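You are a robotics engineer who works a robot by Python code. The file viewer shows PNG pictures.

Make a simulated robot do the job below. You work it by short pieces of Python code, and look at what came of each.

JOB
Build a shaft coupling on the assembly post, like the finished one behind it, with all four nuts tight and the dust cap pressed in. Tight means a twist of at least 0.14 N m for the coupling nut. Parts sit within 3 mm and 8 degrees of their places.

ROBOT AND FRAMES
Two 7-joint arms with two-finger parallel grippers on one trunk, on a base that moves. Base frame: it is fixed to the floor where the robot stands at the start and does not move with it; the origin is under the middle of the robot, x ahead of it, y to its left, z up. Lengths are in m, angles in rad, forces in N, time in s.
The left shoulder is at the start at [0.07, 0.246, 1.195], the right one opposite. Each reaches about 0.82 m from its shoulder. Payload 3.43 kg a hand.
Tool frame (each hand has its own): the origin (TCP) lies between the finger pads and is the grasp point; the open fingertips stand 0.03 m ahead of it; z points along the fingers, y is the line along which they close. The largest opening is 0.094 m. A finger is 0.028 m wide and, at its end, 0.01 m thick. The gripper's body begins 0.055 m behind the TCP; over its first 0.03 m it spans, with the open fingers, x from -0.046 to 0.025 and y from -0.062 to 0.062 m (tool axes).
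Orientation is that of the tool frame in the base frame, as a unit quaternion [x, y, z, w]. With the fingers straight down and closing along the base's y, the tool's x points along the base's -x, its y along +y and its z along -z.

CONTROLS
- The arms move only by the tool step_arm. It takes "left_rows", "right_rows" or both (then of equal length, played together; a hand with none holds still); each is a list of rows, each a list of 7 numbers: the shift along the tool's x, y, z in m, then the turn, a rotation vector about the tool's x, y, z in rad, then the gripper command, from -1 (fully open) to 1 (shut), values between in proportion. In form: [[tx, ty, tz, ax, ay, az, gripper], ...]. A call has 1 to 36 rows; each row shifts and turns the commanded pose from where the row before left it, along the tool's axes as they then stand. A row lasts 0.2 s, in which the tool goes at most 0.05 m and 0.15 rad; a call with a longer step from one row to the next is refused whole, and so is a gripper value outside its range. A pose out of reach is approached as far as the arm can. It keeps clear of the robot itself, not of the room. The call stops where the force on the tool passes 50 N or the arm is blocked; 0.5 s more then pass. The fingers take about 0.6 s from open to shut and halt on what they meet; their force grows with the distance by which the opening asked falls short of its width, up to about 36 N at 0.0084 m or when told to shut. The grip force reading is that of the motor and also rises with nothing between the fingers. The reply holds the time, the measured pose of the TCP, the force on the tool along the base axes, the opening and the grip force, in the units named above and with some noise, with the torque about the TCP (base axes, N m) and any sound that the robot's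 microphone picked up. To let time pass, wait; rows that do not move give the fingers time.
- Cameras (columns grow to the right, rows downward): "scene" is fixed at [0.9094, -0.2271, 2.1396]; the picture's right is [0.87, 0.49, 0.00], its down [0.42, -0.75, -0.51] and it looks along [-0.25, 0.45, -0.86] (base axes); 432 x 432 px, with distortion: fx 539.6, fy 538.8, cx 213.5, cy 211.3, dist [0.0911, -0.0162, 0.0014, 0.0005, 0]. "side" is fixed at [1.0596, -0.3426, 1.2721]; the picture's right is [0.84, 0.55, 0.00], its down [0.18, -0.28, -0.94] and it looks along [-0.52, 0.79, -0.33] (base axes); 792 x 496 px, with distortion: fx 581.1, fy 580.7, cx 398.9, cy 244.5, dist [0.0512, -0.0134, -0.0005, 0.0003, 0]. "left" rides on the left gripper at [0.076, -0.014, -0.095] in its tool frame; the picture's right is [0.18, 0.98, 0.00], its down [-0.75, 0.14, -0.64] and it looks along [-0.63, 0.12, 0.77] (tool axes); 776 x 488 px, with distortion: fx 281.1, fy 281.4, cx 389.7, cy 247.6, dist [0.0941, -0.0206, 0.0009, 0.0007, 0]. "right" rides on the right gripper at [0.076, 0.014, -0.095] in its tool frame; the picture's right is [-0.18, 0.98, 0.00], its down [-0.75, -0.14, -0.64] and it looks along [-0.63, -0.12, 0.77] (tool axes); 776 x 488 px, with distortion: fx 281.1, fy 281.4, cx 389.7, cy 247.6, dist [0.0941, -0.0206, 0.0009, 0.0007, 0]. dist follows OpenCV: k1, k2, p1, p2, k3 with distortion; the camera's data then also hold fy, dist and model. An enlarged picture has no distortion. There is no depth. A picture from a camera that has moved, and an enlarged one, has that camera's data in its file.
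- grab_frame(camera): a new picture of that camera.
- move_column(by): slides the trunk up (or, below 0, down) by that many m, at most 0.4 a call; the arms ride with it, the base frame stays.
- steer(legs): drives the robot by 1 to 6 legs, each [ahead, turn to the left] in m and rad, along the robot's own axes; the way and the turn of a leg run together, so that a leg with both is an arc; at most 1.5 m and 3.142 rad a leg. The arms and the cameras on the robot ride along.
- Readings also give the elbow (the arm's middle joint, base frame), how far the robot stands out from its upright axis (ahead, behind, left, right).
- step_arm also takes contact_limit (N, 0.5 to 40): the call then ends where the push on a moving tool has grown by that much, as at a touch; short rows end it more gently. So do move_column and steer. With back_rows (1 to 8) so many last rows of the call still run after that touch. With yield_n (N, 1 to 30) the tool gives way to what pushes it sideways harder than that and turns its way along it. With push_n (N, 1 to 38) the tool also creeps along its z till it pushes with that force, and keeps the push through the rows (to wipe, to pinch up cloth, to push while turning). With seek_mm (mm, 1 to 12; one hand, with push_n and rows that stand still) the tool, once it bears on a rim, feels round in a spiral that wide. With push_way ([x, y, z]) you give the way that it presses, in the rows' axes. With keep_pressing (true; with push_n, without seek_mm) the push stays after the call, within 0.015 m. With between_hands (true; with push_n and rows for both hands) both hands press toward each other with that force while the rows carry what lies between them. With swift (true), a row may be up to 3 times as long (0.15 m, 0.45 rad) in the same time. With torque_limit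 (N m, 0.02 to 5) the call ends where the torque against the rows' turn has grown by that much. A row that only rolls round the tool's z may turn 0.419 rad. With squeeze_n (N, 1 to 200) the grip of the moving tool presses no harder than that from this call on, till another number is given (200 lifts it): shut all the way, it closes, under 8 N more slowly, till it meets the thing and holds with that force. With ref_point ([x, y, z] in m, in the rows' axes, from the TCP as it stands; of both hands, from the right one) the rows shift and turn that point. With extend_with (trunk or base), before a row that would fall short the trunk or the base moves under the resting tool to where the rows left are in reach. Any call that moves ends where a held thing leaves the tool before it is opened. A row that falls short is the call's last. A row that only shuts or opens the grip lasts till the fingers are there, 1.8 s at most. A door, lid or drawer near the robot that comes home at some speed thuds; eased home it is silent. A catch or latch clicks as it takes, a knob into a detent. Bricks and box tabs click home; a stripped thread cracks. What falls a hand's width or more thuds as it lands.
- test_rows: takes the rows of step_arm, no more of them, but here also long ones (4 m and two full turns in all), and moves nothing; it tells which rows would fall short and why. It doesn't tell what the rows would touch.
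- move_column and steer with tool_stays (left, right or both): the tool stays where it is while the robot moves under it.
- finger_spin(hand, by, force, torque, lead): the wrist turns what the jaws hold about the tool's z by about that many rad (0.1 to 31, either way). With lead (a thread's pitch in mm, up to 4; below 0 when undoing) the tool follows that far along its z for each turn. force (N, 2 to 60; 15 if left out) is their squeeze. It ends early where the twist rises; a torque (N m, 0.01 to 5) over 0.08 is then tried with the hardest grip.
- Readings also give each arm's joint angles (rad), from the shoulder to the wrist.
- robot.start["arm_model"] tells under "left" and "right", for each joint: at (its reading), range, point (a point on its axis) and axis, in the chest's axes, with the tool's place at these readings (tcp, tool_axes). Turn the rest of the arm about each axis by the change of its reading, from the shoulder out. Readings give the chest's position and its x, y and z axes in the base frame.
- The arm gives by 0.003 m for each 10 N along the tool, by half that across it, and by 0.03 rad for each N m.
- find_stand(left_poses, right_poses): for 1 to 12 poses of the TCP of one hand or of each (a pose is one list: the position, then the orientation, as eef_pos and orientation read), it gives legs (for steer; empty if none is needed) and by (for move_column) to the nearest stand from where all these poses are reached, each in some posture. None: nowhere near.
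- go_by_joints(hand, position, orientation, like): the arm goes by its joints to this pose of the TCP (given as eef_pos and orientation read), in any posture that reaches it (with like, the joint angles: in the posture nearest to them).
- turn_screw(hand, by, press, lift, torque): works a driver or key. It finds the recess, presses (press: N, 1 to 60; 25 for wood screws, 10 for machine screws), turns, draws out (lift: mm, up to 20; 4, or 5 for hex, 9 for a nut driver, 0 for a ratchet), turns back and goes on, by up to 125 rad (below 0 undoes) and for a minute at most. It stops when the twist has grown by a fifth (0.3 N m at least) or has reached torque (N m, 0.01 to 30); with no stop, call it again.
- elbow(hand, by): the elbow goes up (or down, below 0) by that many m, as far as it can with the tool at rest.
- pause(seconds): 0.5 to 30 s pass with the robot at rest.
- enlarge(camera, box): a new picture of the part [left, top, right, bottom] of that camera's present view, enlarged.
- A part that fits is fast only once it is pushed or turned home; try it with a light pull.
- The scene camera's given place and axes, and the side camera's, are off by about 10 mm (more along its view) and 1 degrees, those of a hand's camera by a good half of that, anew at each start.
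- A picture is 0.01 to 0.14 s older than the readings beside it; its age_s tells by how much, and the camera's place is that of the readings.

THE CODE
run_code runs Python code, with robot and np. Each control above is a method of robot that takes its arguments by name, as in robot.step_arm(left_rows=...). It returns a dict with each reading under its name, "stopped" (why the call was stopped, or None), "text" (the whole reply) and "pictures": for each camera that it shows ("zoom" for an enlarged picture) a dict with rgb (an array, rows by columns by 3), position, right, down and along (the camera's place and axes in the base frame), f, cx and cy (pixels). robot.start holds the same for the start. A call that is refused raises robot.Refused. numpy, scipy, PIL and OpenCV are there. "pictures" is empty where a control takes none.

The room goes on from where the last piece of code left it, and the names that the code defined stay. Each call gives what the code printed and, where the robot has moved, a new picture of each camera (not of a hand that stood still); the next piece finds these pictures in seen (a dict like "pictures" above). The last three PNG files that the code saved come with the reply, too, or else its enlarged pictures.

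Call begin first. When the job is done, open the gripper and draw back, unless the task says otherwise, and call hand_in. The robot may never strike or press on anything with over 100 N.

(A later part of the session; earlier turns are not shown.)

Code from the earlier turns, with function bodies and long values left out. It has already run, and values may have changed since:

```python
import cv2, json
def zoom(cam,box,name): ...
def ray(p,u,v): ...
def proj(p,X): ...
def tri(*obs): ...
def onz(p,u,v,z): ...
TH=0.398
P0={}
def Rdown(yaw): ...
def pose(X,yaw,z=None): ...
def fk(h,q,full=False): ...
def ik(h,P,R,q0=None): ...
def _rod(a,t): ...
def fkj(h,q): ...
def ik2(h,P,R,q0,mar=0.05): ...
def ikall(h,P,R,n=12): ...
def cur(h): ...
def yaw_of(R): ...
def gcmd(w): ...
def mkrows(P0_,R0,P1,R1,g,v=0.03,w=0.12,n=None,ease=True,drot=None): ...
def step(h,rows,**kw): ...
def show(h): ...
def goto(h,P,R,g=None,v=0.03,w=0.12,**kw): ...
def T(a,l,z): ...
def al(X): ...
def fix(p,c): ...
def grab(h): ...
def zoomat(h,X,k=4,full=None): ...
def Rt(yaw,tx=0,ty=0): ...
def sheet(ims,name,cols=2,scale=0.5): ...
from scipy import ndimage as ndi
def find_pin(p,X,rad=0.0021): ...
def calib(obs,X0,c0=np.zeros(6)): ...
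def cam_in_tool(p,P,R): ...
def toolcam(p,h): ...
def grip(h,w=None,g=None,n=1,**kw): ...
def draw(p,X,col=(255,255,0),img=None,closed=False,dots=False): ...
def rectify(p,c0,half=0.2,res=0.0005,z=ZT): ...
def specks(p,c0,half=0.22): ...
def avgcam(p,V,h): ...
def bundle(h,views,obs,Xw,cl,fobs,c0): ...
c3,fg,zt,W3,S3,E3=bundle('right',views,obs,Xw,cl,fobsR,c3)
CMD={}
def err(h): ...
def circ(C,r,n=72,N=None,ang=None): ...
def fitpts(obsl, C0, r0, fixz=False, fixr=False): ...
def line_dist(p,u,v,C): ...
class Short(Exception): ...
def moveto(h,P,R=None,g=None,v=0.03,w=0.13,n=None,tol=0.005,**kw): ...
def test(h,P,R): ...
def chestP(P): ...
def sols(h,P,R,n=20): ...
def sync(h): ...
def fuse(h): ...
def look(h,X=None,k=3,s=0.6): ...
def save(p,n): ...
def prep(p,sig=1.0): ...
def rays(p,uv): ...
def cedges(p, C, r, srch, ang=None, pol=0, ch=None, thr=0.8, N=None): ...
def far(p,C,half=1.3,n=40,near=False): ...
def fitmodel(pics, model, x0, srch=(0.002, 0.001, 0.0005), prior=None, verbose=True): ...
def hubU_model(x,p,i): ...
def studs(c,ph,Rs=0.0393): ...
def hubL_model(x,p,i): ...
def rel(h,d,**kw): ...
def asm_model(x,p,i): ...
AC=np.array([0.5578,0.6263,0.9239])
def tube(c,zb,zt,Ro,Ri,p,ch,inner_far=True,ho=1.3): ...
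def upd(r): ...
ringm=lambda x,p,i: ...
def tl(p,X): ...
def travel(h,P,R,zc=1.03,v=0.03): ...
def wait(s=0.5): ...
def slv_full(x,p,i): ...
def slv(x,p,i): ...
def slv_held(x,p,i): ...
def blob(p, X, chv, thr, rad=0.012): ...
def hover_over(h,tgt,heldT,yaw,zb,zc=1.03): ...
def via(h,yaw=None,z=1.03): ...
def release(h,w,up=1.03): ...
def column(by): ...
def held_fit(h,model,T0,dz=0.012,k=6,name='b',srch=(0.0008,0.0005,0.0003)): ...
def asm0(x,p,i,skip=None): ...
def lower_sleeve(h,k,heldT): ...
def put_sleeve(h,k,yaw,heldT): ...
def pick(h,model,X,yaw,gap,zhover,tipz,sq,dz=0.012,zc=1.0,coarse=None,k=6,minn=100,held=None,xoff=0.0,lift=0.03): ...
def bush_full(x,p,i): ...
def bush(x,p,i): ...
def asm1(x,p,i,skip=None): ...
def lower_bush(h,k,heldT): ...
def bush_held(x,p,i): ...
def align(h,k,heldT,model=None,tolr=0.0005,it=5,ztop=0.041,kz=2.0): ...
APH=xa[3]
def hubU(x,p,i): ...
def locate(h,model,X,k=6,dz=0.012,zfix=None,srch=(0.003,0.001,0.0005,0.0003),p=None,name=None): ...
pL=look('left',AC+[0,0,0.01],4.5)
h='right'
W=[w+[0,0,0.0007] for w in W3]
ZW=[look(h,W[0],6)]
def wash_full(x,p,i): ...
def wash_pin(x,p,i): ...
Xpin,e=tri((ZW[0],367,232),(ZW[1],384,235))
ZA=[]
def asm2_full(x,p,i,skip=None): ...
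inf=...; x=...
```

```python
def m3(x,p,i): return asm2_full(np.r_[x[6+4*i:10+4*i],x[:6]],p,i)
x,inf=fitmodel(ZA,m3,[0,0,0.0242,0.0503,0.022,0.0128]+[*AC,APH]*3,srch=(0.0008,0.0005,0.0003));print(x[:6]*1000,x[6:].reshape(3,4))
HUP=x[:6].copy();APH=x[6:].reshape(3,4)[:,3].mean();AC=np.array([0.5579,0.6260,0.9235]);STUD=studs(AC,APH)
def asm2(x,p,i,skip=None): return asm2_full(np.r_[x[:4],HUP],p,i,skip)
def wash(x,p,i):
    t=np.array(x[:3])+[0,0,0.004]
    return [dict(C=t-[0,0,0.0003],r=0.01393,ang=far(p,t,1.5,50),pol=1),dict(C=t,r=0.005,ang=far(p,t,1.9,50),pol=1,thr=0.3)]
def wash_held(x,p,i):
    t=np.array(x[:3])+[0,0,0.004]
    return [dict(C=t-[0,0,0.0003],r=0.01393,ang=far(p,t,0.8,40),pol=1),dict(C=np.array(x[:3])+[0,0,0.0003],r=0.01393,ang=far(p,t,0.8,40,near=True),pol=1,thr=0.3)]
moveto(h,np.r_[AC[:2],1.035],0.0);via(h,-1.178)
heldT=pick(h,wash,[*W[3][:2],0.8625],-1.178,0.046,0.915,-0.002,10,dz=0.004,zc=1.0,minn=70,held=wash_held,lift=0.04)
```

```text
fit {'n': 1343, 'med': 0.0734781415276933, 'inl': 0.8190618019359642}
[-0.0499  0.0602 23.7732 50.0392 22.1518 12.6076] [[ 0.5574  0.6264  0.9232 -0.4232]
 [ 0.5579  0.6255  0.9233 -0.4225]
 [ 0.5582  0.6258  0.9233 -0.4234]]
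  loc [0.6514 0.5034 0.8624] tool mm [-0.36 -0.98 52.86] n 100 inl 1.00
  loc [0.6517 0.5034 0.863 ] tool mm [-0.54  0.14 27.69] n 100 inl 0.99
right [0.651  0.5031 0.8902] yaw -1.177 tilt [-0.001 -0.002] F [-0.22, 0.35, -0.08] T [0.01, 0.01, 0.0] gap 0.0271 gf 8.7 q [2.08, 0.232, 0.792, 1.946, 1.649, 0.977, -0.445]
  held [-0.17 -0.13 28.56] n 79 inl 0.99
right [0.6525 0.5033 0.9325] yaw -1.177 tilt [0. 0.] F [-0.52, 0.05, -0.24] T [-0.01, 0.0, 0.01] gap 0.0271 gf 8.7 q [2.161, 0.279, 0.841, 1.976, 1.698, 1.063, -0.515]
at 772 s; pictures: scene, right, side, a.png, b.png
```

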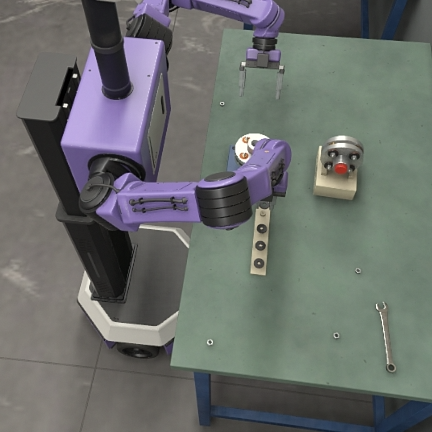

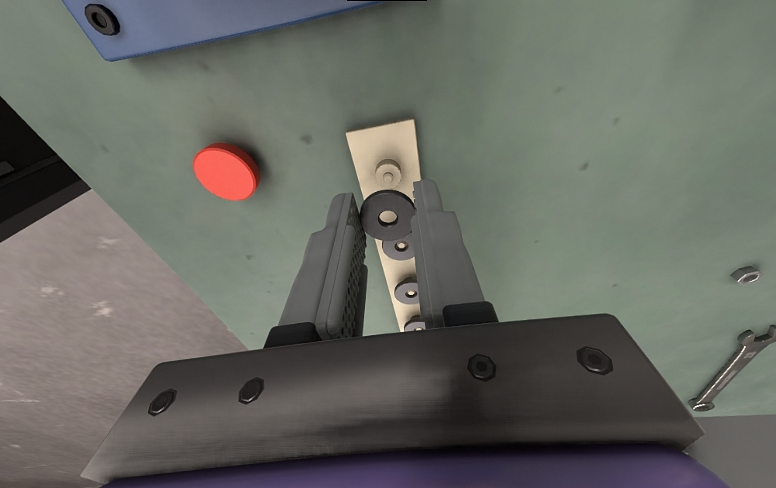

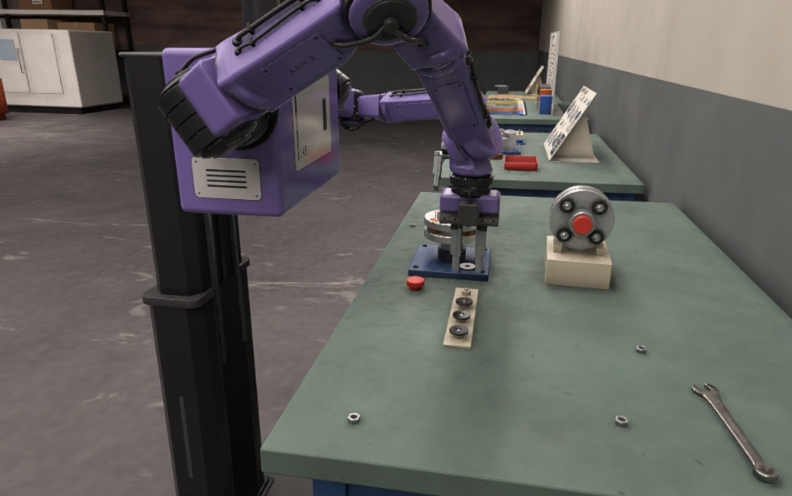

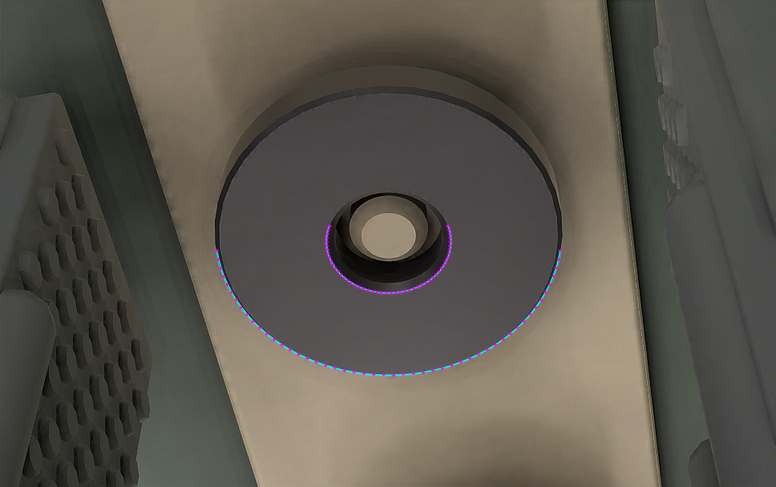

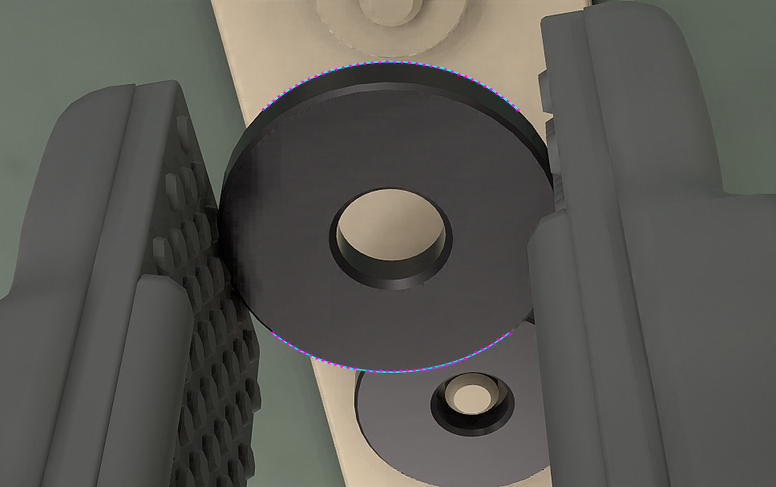

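```python
def lower_washer(h,k,heldT):
    d=align(h,k,heldT,model=asm2)
    Pk=CMD[h][0].copy();ztop=Pk[2]+d[2];zend=ztop-0.041+0.0264
    r=moveto(h,np.r_[Pk[:2],ztop-0.007],v=0.0012,contact_limit=2);show(h);assert not r['stopped']
    r=moveto(h,np.r_[Pk[:2],zend+0.0008],v=0.0015,contact_limit=2.5);wait(0.5);show(h)
    print('seat at',zend);assert cur(h)[0][2]<zend+0.005
    save(zoomat(h,STUD[k]+[0,0,0.03],5),'b')
    release(h,0.038,1.035)
hover_over(h,STUD[0],heldT,APH,0.9645+0.005,zc=1.035);lower_washer(h,0,heldT)
zoom('side',[410,185,500,255],'c.png')
```

```text
asm [ 0.5575  0.6261  0.9235 -0.4242] n 288 inl 0.76 d mm [-0.3  -0.09 -4.99]
STOP: stopped in row 8 (right hand): the force on the tool changed by as much as was asked; the commanded pose now lies on the row's line, as far along as the tool got
right [0.5937 0.6106 0.9925] yaw -0.425 tilt [0. 0.] F [0.1, -0.8, 1.0] T [-0.04, 0.02, 0.0] gap 0.0271 gf 8.7 q [2.142, 0.01, 1.089, 1.705, 1.78, 1.295, -1.269]
Traceback (most recent call last):
  File "code72", line 10, in <module>
    hover_over(h,STUD[0],heldT,APH,0.9645+0.005,zc=1.035);lower_washer(h,0,heldT)
                                                          ~~~~~~~~~~~~^^^^^^^^^^^
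  File "code72", line 5, in lower_washer
    r=moveto(h,np.r_[Pk[:2],ztop-0.007],v=0.0012,contact_limit=2);show(h);assert not r['stopped']
                                                                                 ^^^^^^^^^^^^^^^^
AssertionError
at 782 s; pictures: scene, right, side, a.png
```

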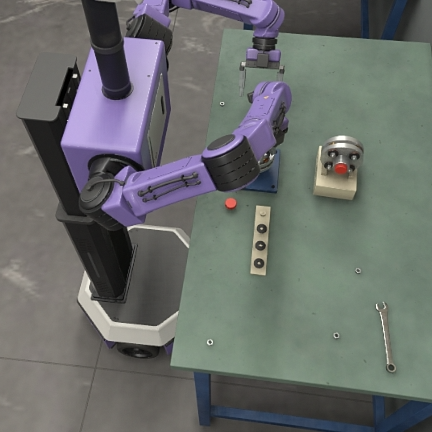

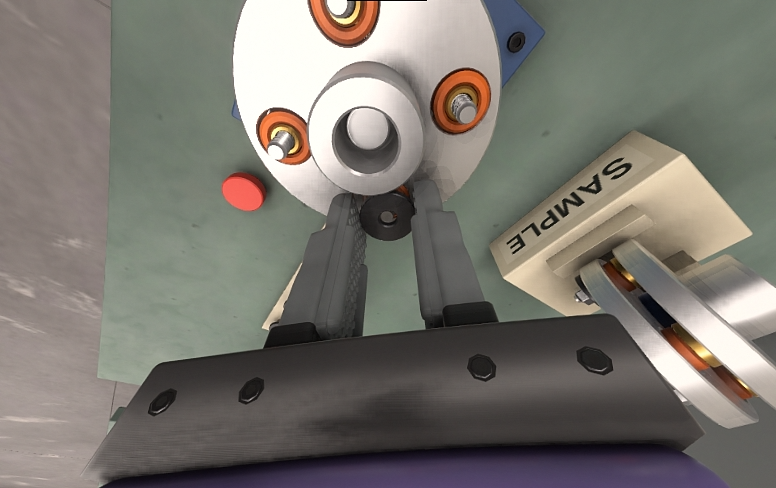

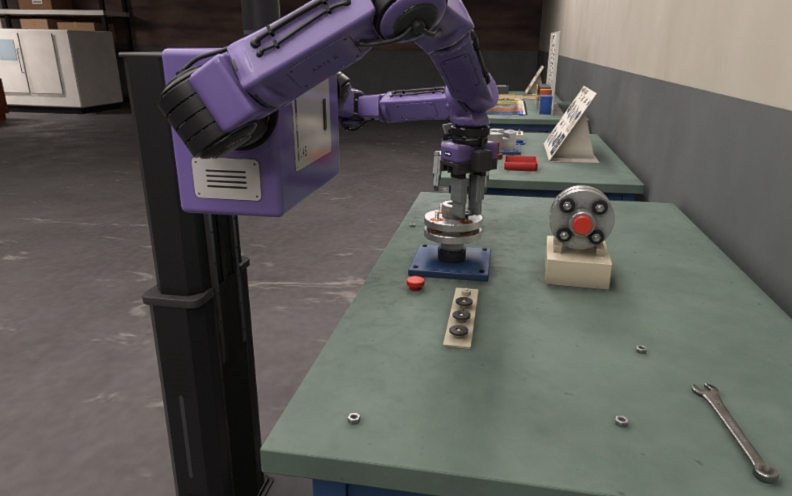

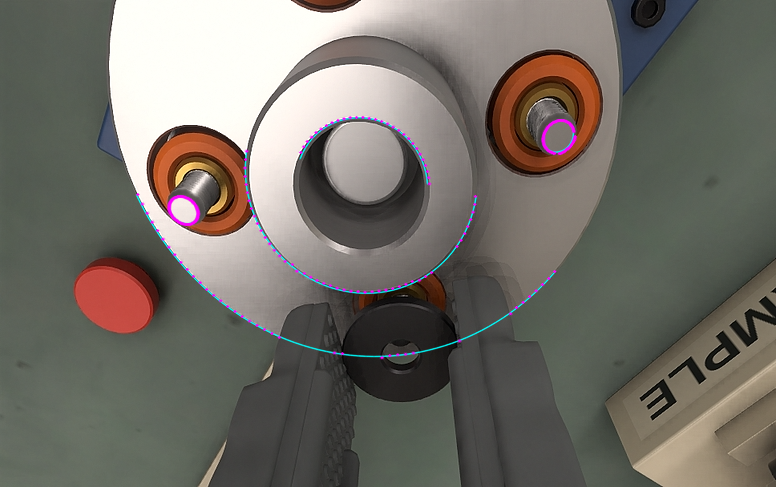

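```python
pz=look(h,STUD[0]+[0,0,0.043],6);show(h)
img=pz['rgb'].copy();save(img,'a')
p2=look(h,0.5*(AC+STUD[0])+[0,0,0.03],2.0)
xa,inf=fitmodel([p2],lambda x,p,i:asm2(x,p,i,0),[*AC,APH],srch=(0.001,0.0005,0.0003))
print(xa,(studs(xa[:3],xa[3])[0]+[0,0,0.041]-p2['tcp']-p2['Rtool'].apply(heldT))*1000)
zoom('side',[445,195,495,235],'c.png')
pL=zoomat('left',STUD[0]+[0,0,0.04],6);save(np.ascontiguousarray(pL['rgb'][::-1,::-1]),'b')
```

```text
right [0.5937 0.6106 0.9926] yaw -0.425 tilt [0. 0.] F [-0.6, -1.01, -0.38] T [-0.05, 0.02, 0.02] gap 0.0271 gf 8.1 q [2.142, 0.01, 1.089, 1.705, 1.78, 1.295, -1.269]
fit {'n': 283, 'med': 0.08935692089819154, 'inl': 0.7667844522968198}
[ 0.5578  0.6259  0.9238 -0.422 ] [-0.2279 -0.7639  0.724 ]
at 783 s; pictures: scene, side, a.png, c.png, b.png
```

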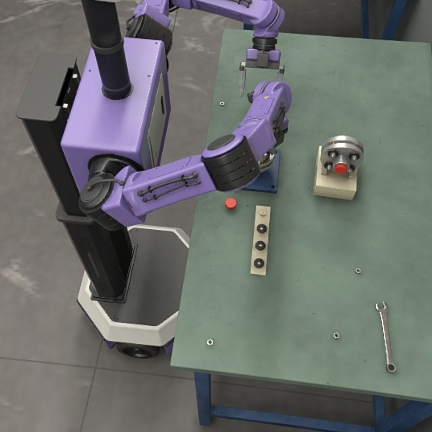

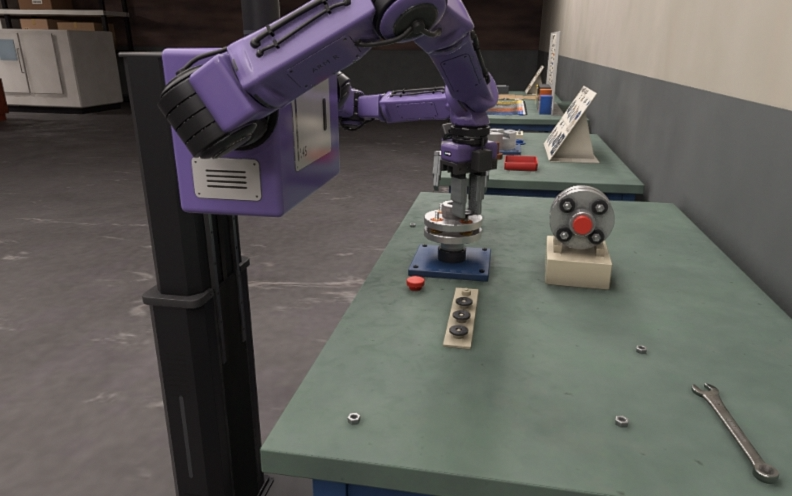

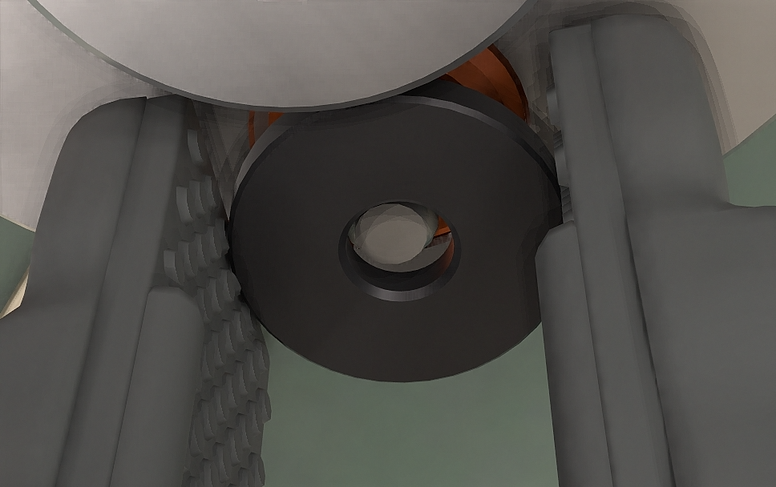

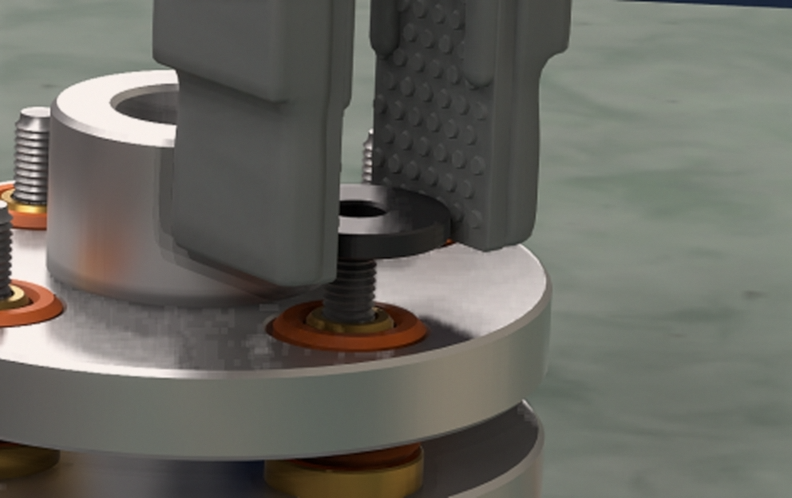

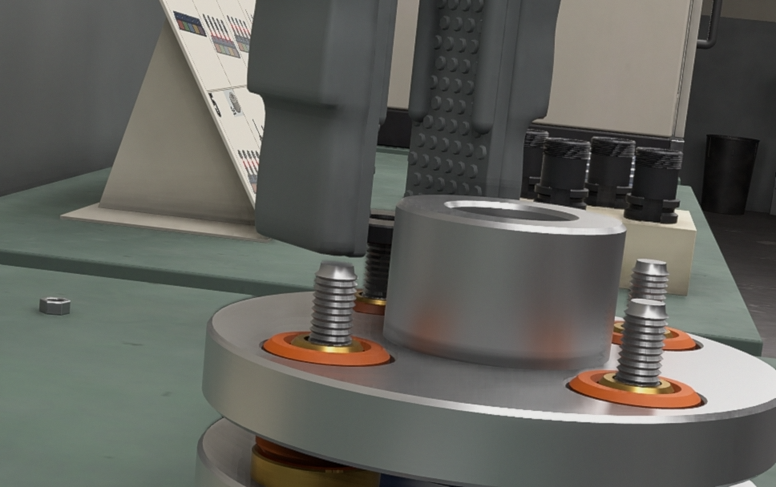

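```python
def meas(h,k,heldT,model,ztop=0.041,s=0.5):
    pz=look(h,0.5*(AC+STUD[k])+[0,0,0.03],2.0,s=s);best=None
    for sr in [(0.0015,0.0005,0.0003),(0.0007,0.0004,0.0003)]:
        xa,inf=fitmodel([pz],lambda x,p,i:model(x,p,i,k),[*AC,APH],srch=sr,verbose=False,prior=lambda x:[(x[2]-AC[2])*500])
        if best is None or inf['n']*inf['inl']>best[1]['n']*best[1]['inl']:best=(xa,inf)
    xa,inf=best;d=studs(xa[:3],xa[3])[k]+[0,0,ztop]-pz['tcp']-pz['Rtool'].apply(heldT)
    print('  asm',xa,'n',inf['n'],'inl %.2f'%inf['inl'],'d mm',(d*1000).round(2));save(inf['ims'][0],'a')
    assert inf['n']>120 and inf['inl']>0.5 and np.hypot(*d[:2])<0.004
    return d
def finish_washer(h,k,heldT,d):
    for tr in range(4):
        Pk=CMD[h][0].copy();zend=Pk[2]+d[2]-0.041+0.0264
        r=moveto(h,np.r_[Pk[:2],zend+0.0008],v=0.0012,contact_limit=3.5);show(h)
        d=meas(h,k,heldT,asm2)
        if d[2]>0.0146-0.004:break
        rel(h,np.r_[d[:2],0],n=2)
    else: raise Exception('not down')
    save(zoomat(h,STUD[k]+[0,0,0.03],5),'b')
    release(h,0.038,1.035)
d=meas(h,0,heldT,asm2);rel(h,np.r_[d[:2],0],n=2)
finish_washer(h,0,heldT,d)
zoom('side',[410,185,500,255],'c.png')
```

```text
asm [ 0.5578  0.6259  0.9238 -0.4221] n 286 inl 0.77 d mm [-0.23 -0.77  0.7 ]
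right [0.5933 0.6097 0.9798] yaw -0.425 tilt [0. 0.] F [0.4, 0.4, 0.1] T [-0.05, 0.0, 0.03] gap 0.0271 gf 8.1 q [2.119, 0.005, 1.075, 1.71, 1.765, 1.269, -1.248]
  asm [ 0.5579  0.6263  0.9237 -0.423 ] n 276 inl 0.84 d mm [-0.35  0.08 13.4 ]
at 790 s; pictures: scene, right, side, a.png, b.png, c.png
```

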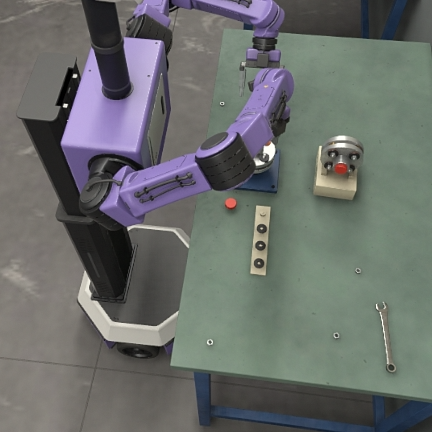

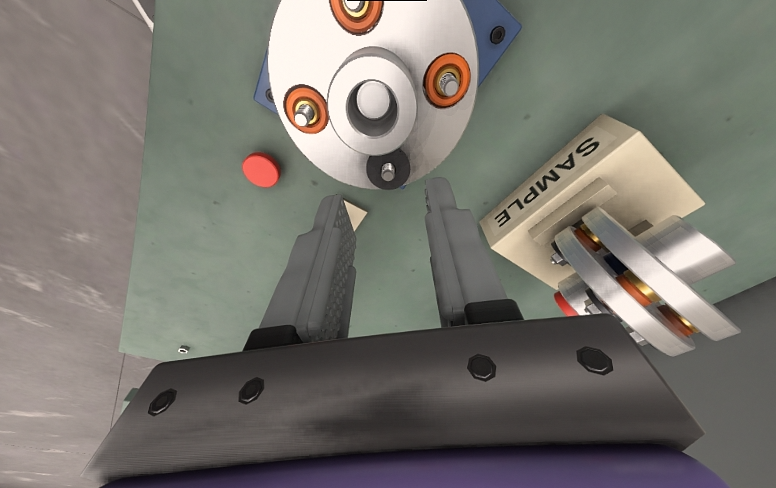

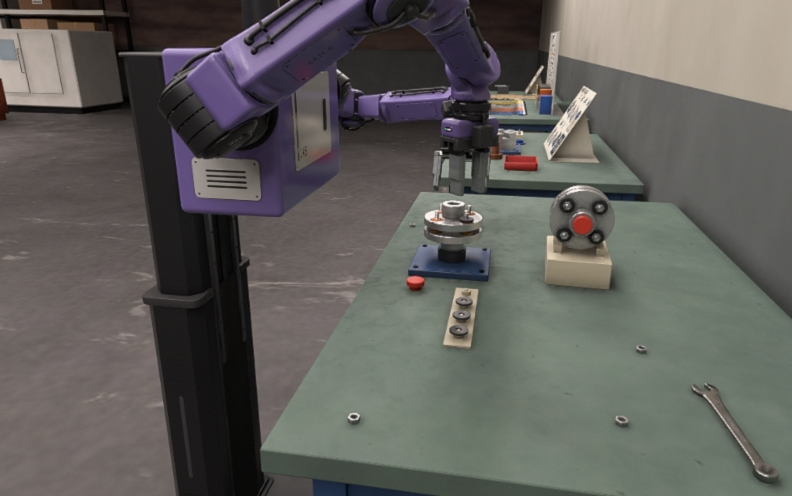

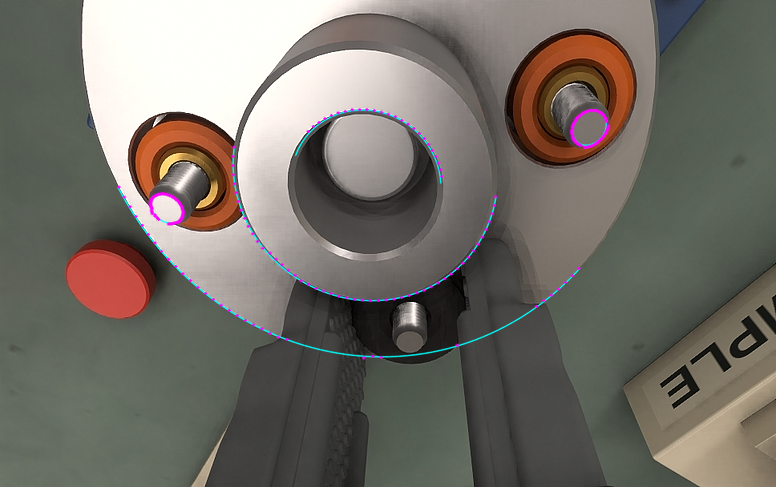

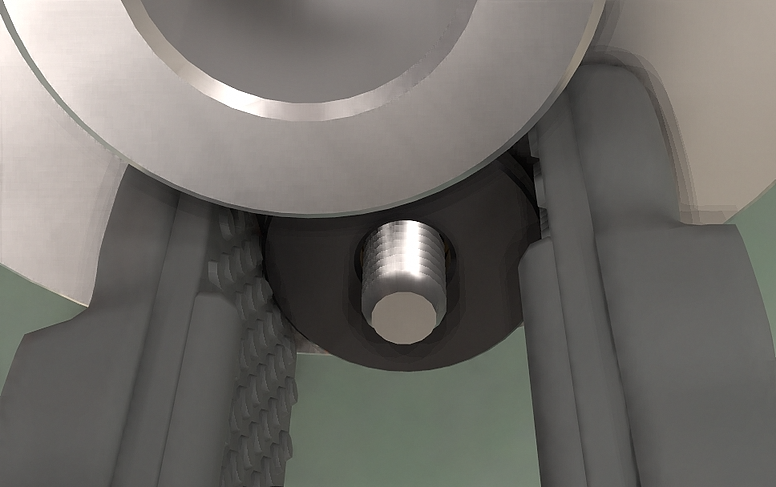

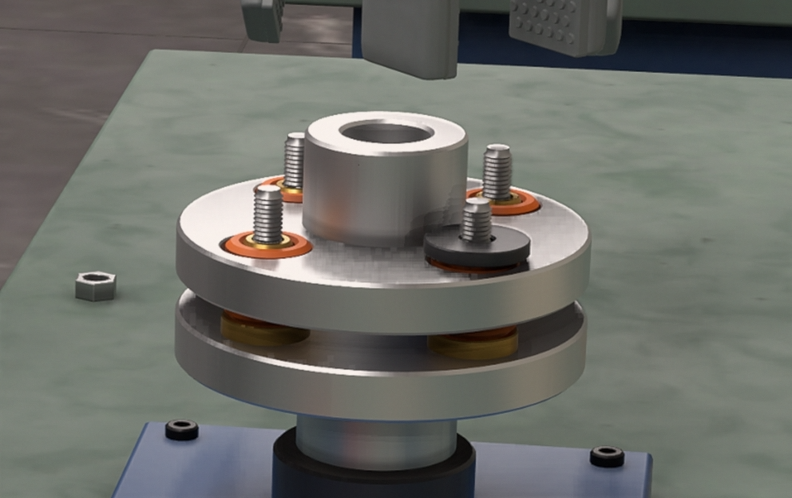

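```python
def do_washer(j,k,yaw,mid):
    via(h,-1.178,1.035)
    hT=pick(h,wash,[*W[j][:2],0.8628],-1.178,0.046,0.915,-0.002,10,dz=0.004,zc=1.0,minn=70,held=wash_held,lift=0.04)
    via(h,mid,1.035)
    hover_over(h,STUD[k],hT,yaw,0.9645+0.004,zc=1.035)
    d=align(h,k,hT,model=asm2);finish_washer(h,k,hT,d)
do_washer(2,3,APH-np.pi/2,-1.5)
do_washer(1,2,APH-np.pi,-2.4)
zoom('side',[410,185,500,255],'c.png')
```

```text
loc [0.6719 0.4551 0.8628] tool mm [ 0.08 -0.37 52.65] n 99 inl 0.98
  loc [0.6716 0.456  0.8624] tool mm [ 0.35  0.28 28.7 ] n 97 inl 0.97
right [0.6721 0.4538 0.8913] yaw -1.184 tilt [-0.002 -0.003] F [0.46, 0.31, 0.76] T [-0.02, -0.01, 0.01] gap 0.0273 gf 6.8 q [2.103, 0.407, 0.742, 2.04, 1.562, 1.002, -0.503]
  held [-0.18 -0.08 28.78] n 79 inl 0.99
right [0.6698 0.4536 0.931 ] yaw -1.184 tilt [-0.002 -0.003] F [-0.12, 0.18, -0.18] T [-0.01, 0.0, -0.01] gap 0.0273 gf 6.8 q [2.192, 0.45, 0.784, 2.073, 1.62, 1.087, -0.572]
  asm [ 0.558   0.6266  0.9248 -0.4257] n 277 inl 0.75 d mm [ 0.71  0.79 -3.81]
  asm [ 0.5578  0.6267  0.9241 -0.4245] n 272 inl 0.81 d mm [-0.67  0.05 -3.84]
  asm [ 0.5585  0.6265  0.9234 -0.4262] n 294 inl 0.77 d mm [ 0.37 -0.73 -4.46]
  asm [ 0.5585  0.6267  0.9241 -0.423 ] n 282 inl 0.77 d mm [ 0.88  0.2  -4.62]
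  asm [ 0.558   0.6266  0.9235 -0.4255] n 284 inl 0.80 d mm [-0.97  0.16 -4.33]
right [0.5424 0.5911 0.981 ] yaw -1.991 tilt [0.001 0.006] F [0.6, -0.4, 0.2] T [-0.02, -0.02, -0.04] gap 0.0273 gf 7.0 q [2.26, -0.044, 1.061, 1.871, 1.897, 1.124, 0.469]
  asm [ 0.5585  0.6268  0.9237 -0.4246] n 281 inl 0.85 d mm [-0.58 -0.31 12.65]
  loc [0.6911 0.4074 0.8625] tool mm [ 0.72 -0.29 52.74] n 99 inl 0.97
  loc [0.6917 0.4075 0.8628] tool mm [-0.38  0.23 28.83] n 97 inl 0.99
right [0.6921 0.4082 0.8907] yaw -1.179 tilt [-0.004 -0.002] F [-0.13, 0.13, 0.15] T [0.01, -0.04, -0.03] gap 0.0272 gf 8.1 q [2.143, 0.567, 0.665, 2.103, 1.499, 1.014, -0.595]
  held [ 0.17 -0.03 27.59] n 79 inl 0.99
right [0.6907 0.4077 0.9324] yaw -1.179 tilt [-0.004 -0.002] F [0.13, 0.08, -0.22] T [-0.01, -0.02, 0.02] gap 0.0272 gf 7.8 q [2.241, 0.607, 0.696, 2.138, 1.564, 1.105, -0.672]
  asm [ 0.5584  0.6264  0.9234 -0.4234] n 268 inl 0.87 d mm [ 1.11  0.31 -4.03]
  asm [ 0.5591  0.6256  0.9236 -0.4235] n 266 inl 0.85 d mm [ 0.21  0.36 -3.99]
STOP: stopped in row 17 (right hand): the force on the tool changed by as much as was asked; the commanded pose now lies on the row's line, as far along as the tool got
right [0.5223 0.6414 0.9795] yaw 2.719 tilt [-0.    -0.002] F [-0.2, -0.4, 0.1] T [0.01, -0.01, -0.01] gap 0.0272 gf 7.5 q [2.321, -0.267, 1.028, 1.665, 2.122, 1.1, 1.944]
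  asm [ 0.5585  0.6253  0.9238 -0.4236] n 262 inl 0.88 d mm [ 0.34 -0.16 12.47]
at 869 s; pictures: scene, right, side, a.png, b.png, c.png
```

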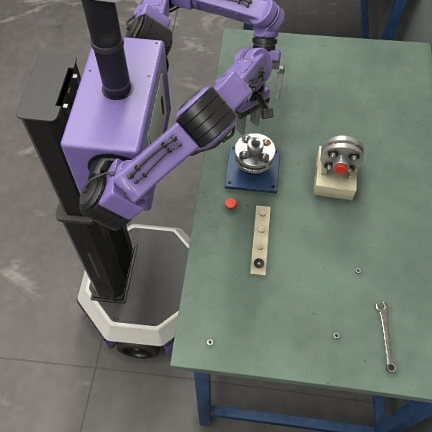

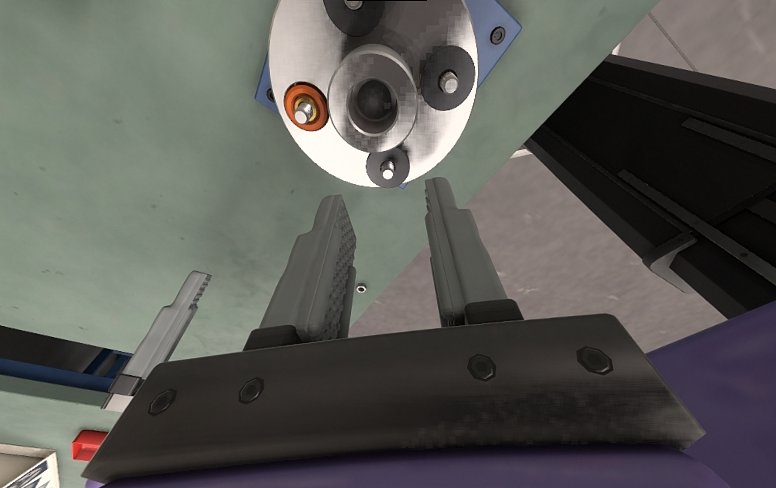

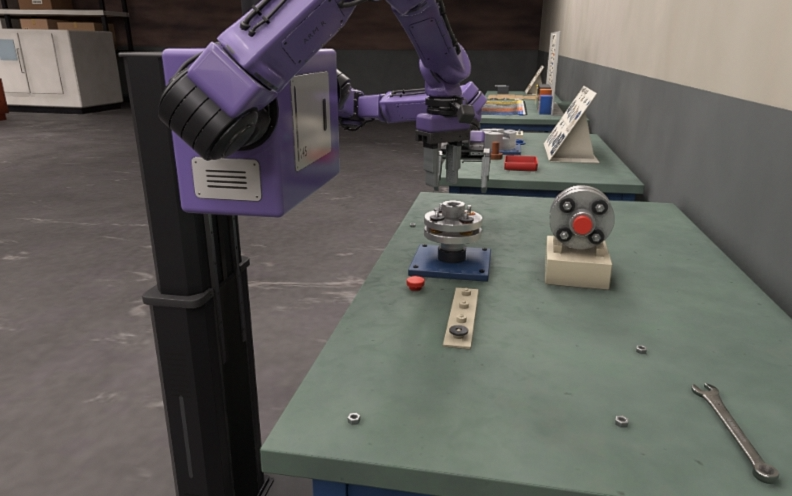

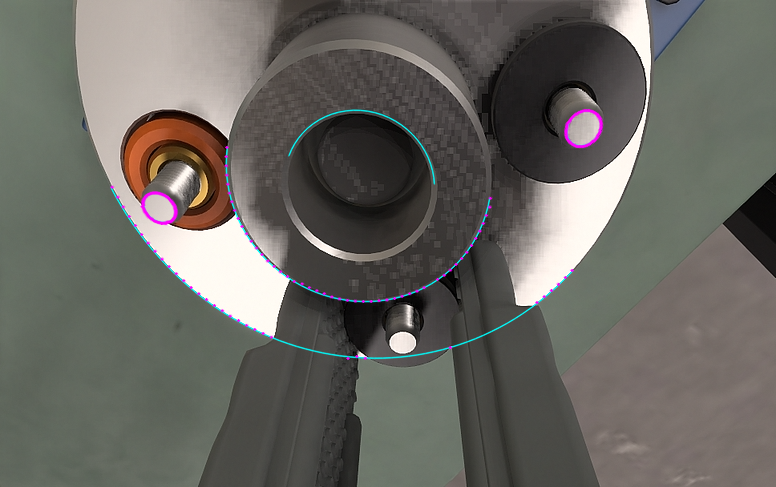

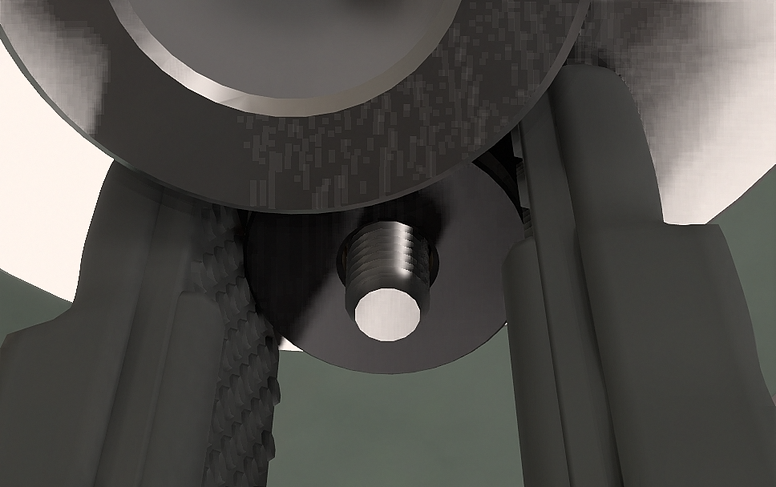

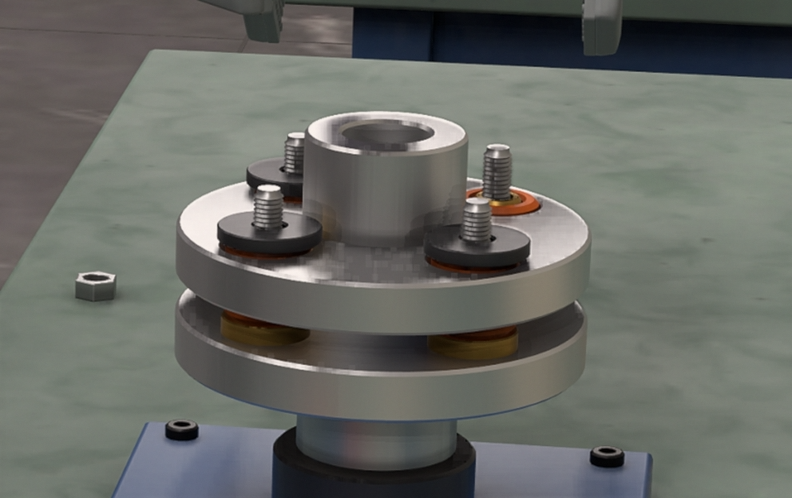

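```python
via(h,-2.0,1.035)
hT=pick(h,wash,[*W[0][:2],0.8628],-1.178,0.046,0.915,-0.002,10,dz=0.004,zc=1.0,minn=70,held=wash_held,lift=0.04)
via(h,0.1,1.035);moveto(h,np.r_[AC[:2],1.035],0.6)
hover_over(h,STUD[1],hT,APH+np.pi/2,0.9645+0.004,zc=1.035)
d=align(h,1,hT,model=asm2);finish_washer(h,1,hT,d)
zoom('side',[410,185,500,255],'c.png')
moveto(h,np.r_[AC[:2],1.035],0.3);via(h,-0.7,1.035)
NB=P0['nutB'].copy();NB[2]=0.854
grip(h,0.034)
travel(h,np.r_[NB[:2],0.905],-2.0,zc=0.98);ZN=[look(h,NB,6)]
moveto(h,np.r_[NB[:2],0.905],-0.6);ZN.append(look(h,NB,6))
save(ZN[0],'a');save(ZN[1],'b')
```

```text
loc [0.7111 0.3592 0.8621] tool mm [ 0.89 -1.56 52.77] n 97 inl 0.99
  loc [0.711  0.3594 0.8628] tool mm [-0.21  0.06 28.1 ] n 99 inl 1.00
right [0.7106 0.3592 0.8906] yaw -1.177 tilt [ 0.001 -0.003] F [0.02, 0.17, 0.25] T [0.02, 0.01, 0.01] gap 0.0273 gf 7.2 q [2.208, 0.726, 0.565, 2.152, 1.442, 1.035, -0.71]
  held [ 0.11 -0.03 27.79] n 80 inl 0.99
right [0.7115 0.3598 0.9313] yaw -1.177 tilt [ 0.002 -0.001] F [-0.19, -0.27, -0.48] T [0.0, 0.0, 0.03] gap 0.0273 gf 7.0 q [2.32, 0.764, 0.585, 2.185, 1.506, 1.133, -0.794]
  asm [ 0.5587  0.6256  0.9237 -0.4211] n 276 inl 0.75 d mm [ 1.27 -0.84 -5.  ]
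  asm [ 0.558   0.6252  0.9238 -0.4229] n 278 inl 0.70 d mm [-0.43  0.28 -5.34]
  asm [ 0.5586  0.6257  0.9236 -0.4239] n 277 inl 0.72 d mm [ 0.49  0.29 -5.13]
  asm [ 0.5582  0.6256  0.9235 -0.4242] n 278 inl 0.73 d mm [-0.71 -0.06 -5.08]
  asm [ 0.5583  0.626   0.9232 -0.4235] n 276 inl 0.73 d mm [ 0.13  0.13 -5.59]
right [0.5736 0.6605 0.9793] yaw 1.148 tilt [ 0.001 -0.002] F [1.9, -0.2, 1.8] T [-0.02, 0.07, 0.01] gap 0.0273 gf 7.4 q [2.03, -0.145, 1.143, 1.506, 1.714, 1.368, -2.841]
  asm [ 0.5583  0.6259  0.9229 -0.4239] n 283 inl 0.75 d mm [ 0.49  0.55 12.73]
at 932 s; pictures: scene, right, side, c.png, a.png, b.png
```

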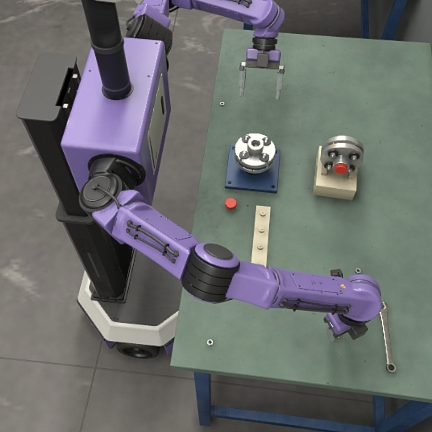

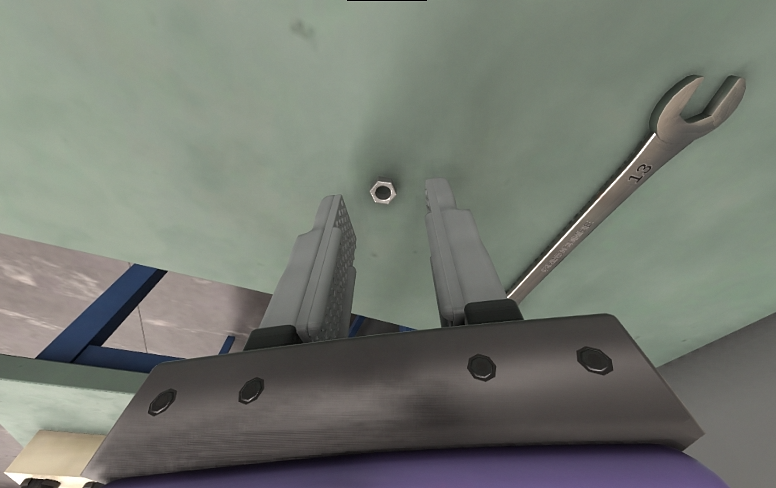

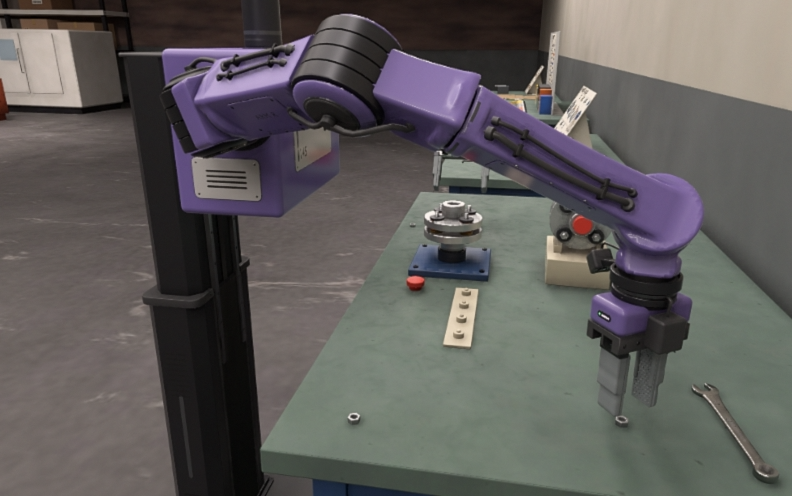

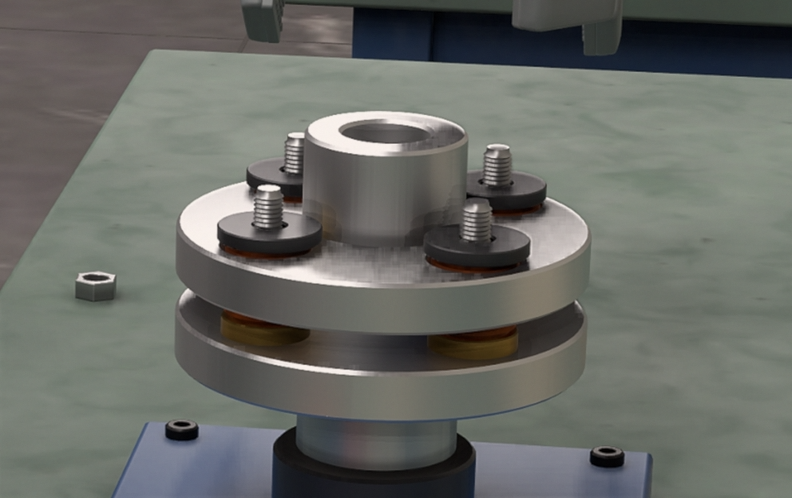

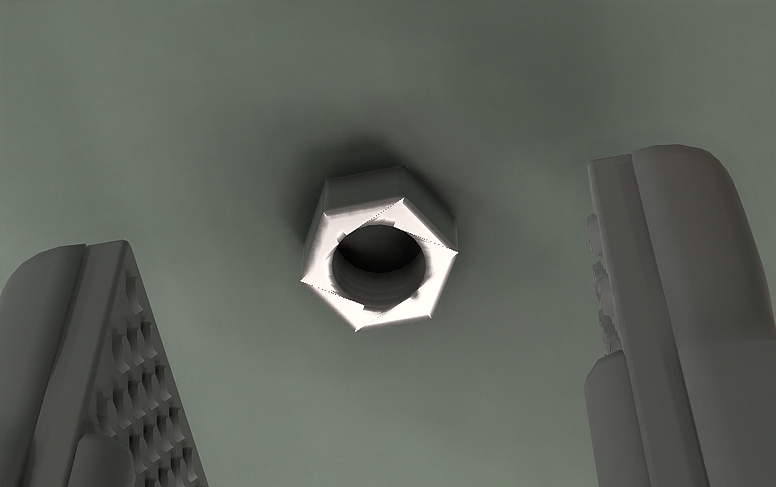

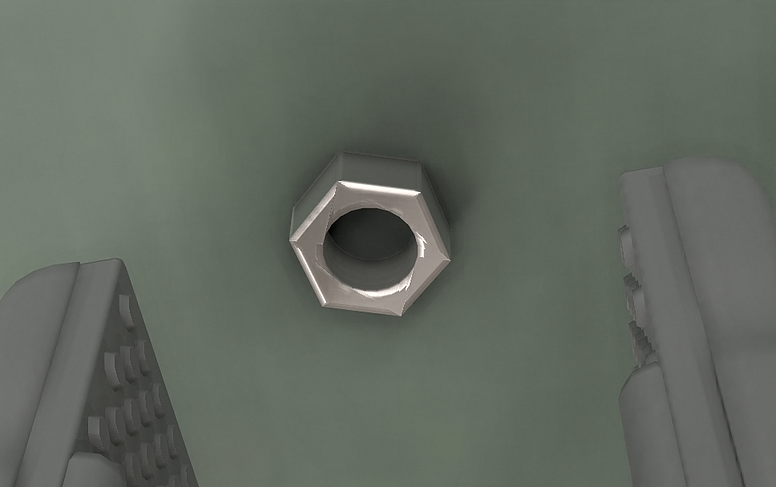

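```python
cs=[[(403,198),(458,251),(432,318),(356,331),(300,281),(324,211)],[(421,193),(451,260),(402,316),(324,307),(289,241),(338,181)]]
for p,cc in zip(ZN,cs):
    for zt_ in [0.8562]:
        X=np.array([onz(p,*u,zt_) for u in cc]);c_=X.mean(0);print(c_,np.linalg.norm(X-c_,axis=1)*1000,np.arctan2(*(X-c_)[:,1::-1].T)%(np.pi/3))
p=ZN[1];Xt=onz(p,421,193,0.8562);o,dd=ray(p,420,161);t=((Xt-o)[:2]@dd[:2])/(dd[:2]@dd[:2]);print('bottom corner z',(o+t*dd)[2])
print([np.linalg.norm(onz(p,*u,0.8562)-c_)*1000 for u in [(323,250),(417,250),(370,208),(372,290)]])
def hexpts(c,th,R=0.0074,n=12,trim=0.2):
    V=np.array([np.array(c)+R*np.array([np.cos(th+k*np.pi/3),np.sin(th+k*np.pi/3),0]) for k in range(7)])
    s=np.linspace(trim,1-trim,n)[:,None];return np.concatenate([V[k]*(1-s)+V[k+1]*s for k in range(6)]),V
def hexfit(p,c0,th0=None,rad=0.003,R=0.0074,rb=0.0043,zfree=False):
    from scipy.optimize import minimize
    L=prep(p)[...,0];g=np.hypot(cv2.Sobel(L,cv2.CV_32F,1,0),cv2.Sobel(L,cv2.CV_32F,0,1))/8;g=np.sqrt(g)
    def score(G,x):
        c=np.r_[x[:2],c0[2]];uv=proj(p,np.r_[hexpts(c,x[2],R)[0],circ(c,rb,36)])
        return ndi.map_coordinates(G,uv[:,::-1].T,order=1,mode='nearest').mean()
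    G=cv2.GaussianBlur(g,(0,0),4);best=[]
    ths=np.linspace(0,np.pi/3,10,endpoint=False) if th0 is None else th0+np.array([-0.1,0,0.1])
    for dx in np.arange(-rad,rad+1e-6,0.0005):
        for dy in np.arange(-rad,rad+1e-6,0.0005):
            for th in ths:
                x=np.array([c0[0]+dx,c0[1]+dy,th]);best.append((score(G,x),tuple(x)))
    x=np.array(max(best)[1]);sc=np.array([0.001,0.001,0.1])
    for sg in [3,1.2]:
        G=cv2.GaussianBlur(g,(0,0),sg);x0=x.copy()
        s=minimize(lambda y:-score(G,x0+y*sc),np.zeros(3),method='Nelder-Mead',options=dict(initial_simplex=np.r_[np.zeros((1,3)),0.2*np.eye(3)],xatol=0.005,fatol=1e-4));x=x0+s.x*sc
    c=np.r_[x[:2],c0[2]];img=draw(p,hexpts(c,x[2],R)[1],(0,255,255));draw(p,circ(c,rb),(0,255,255),img,True)
    return c,x[2]%(np.pi/3),-s.fun,img
for p,n in zip(ZN,'ab'):
    c_,th,sc_,img=hexfit(p,np.r_[NB[:2],0.8562],rad=0.004);print(c_,th,sc_);save(img,n)
```

```text
[0.9603 0.2836 0.8562] [7.3282 7.4859 7.5189 7.3957 7.5529 7.5249] [0.654  0.6524 0.6453 0.6562 0.651  0.6316]
[0.9596 0.2829 0.8562] [7.438  7.4799 7.523  7.4843 7.5814 7.5838] [0.6399 0.6539 0.6497 0.6588 0.6487 0.6447]
bottom corner z 0.849833399325316
[np.float64(4.417793021895842), np.float64(4.261379924482934), np.float64(4.357153984099496), np.float64(4.135040641357189)]
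[0.9603 0.2837 0.8562] 0.5495035847325732 2.453014612197876
[0.9594 0.283  0.8562] 0.6424139976165966 2.456908941268921
at 932 s; pictures: a.png, b.png
```

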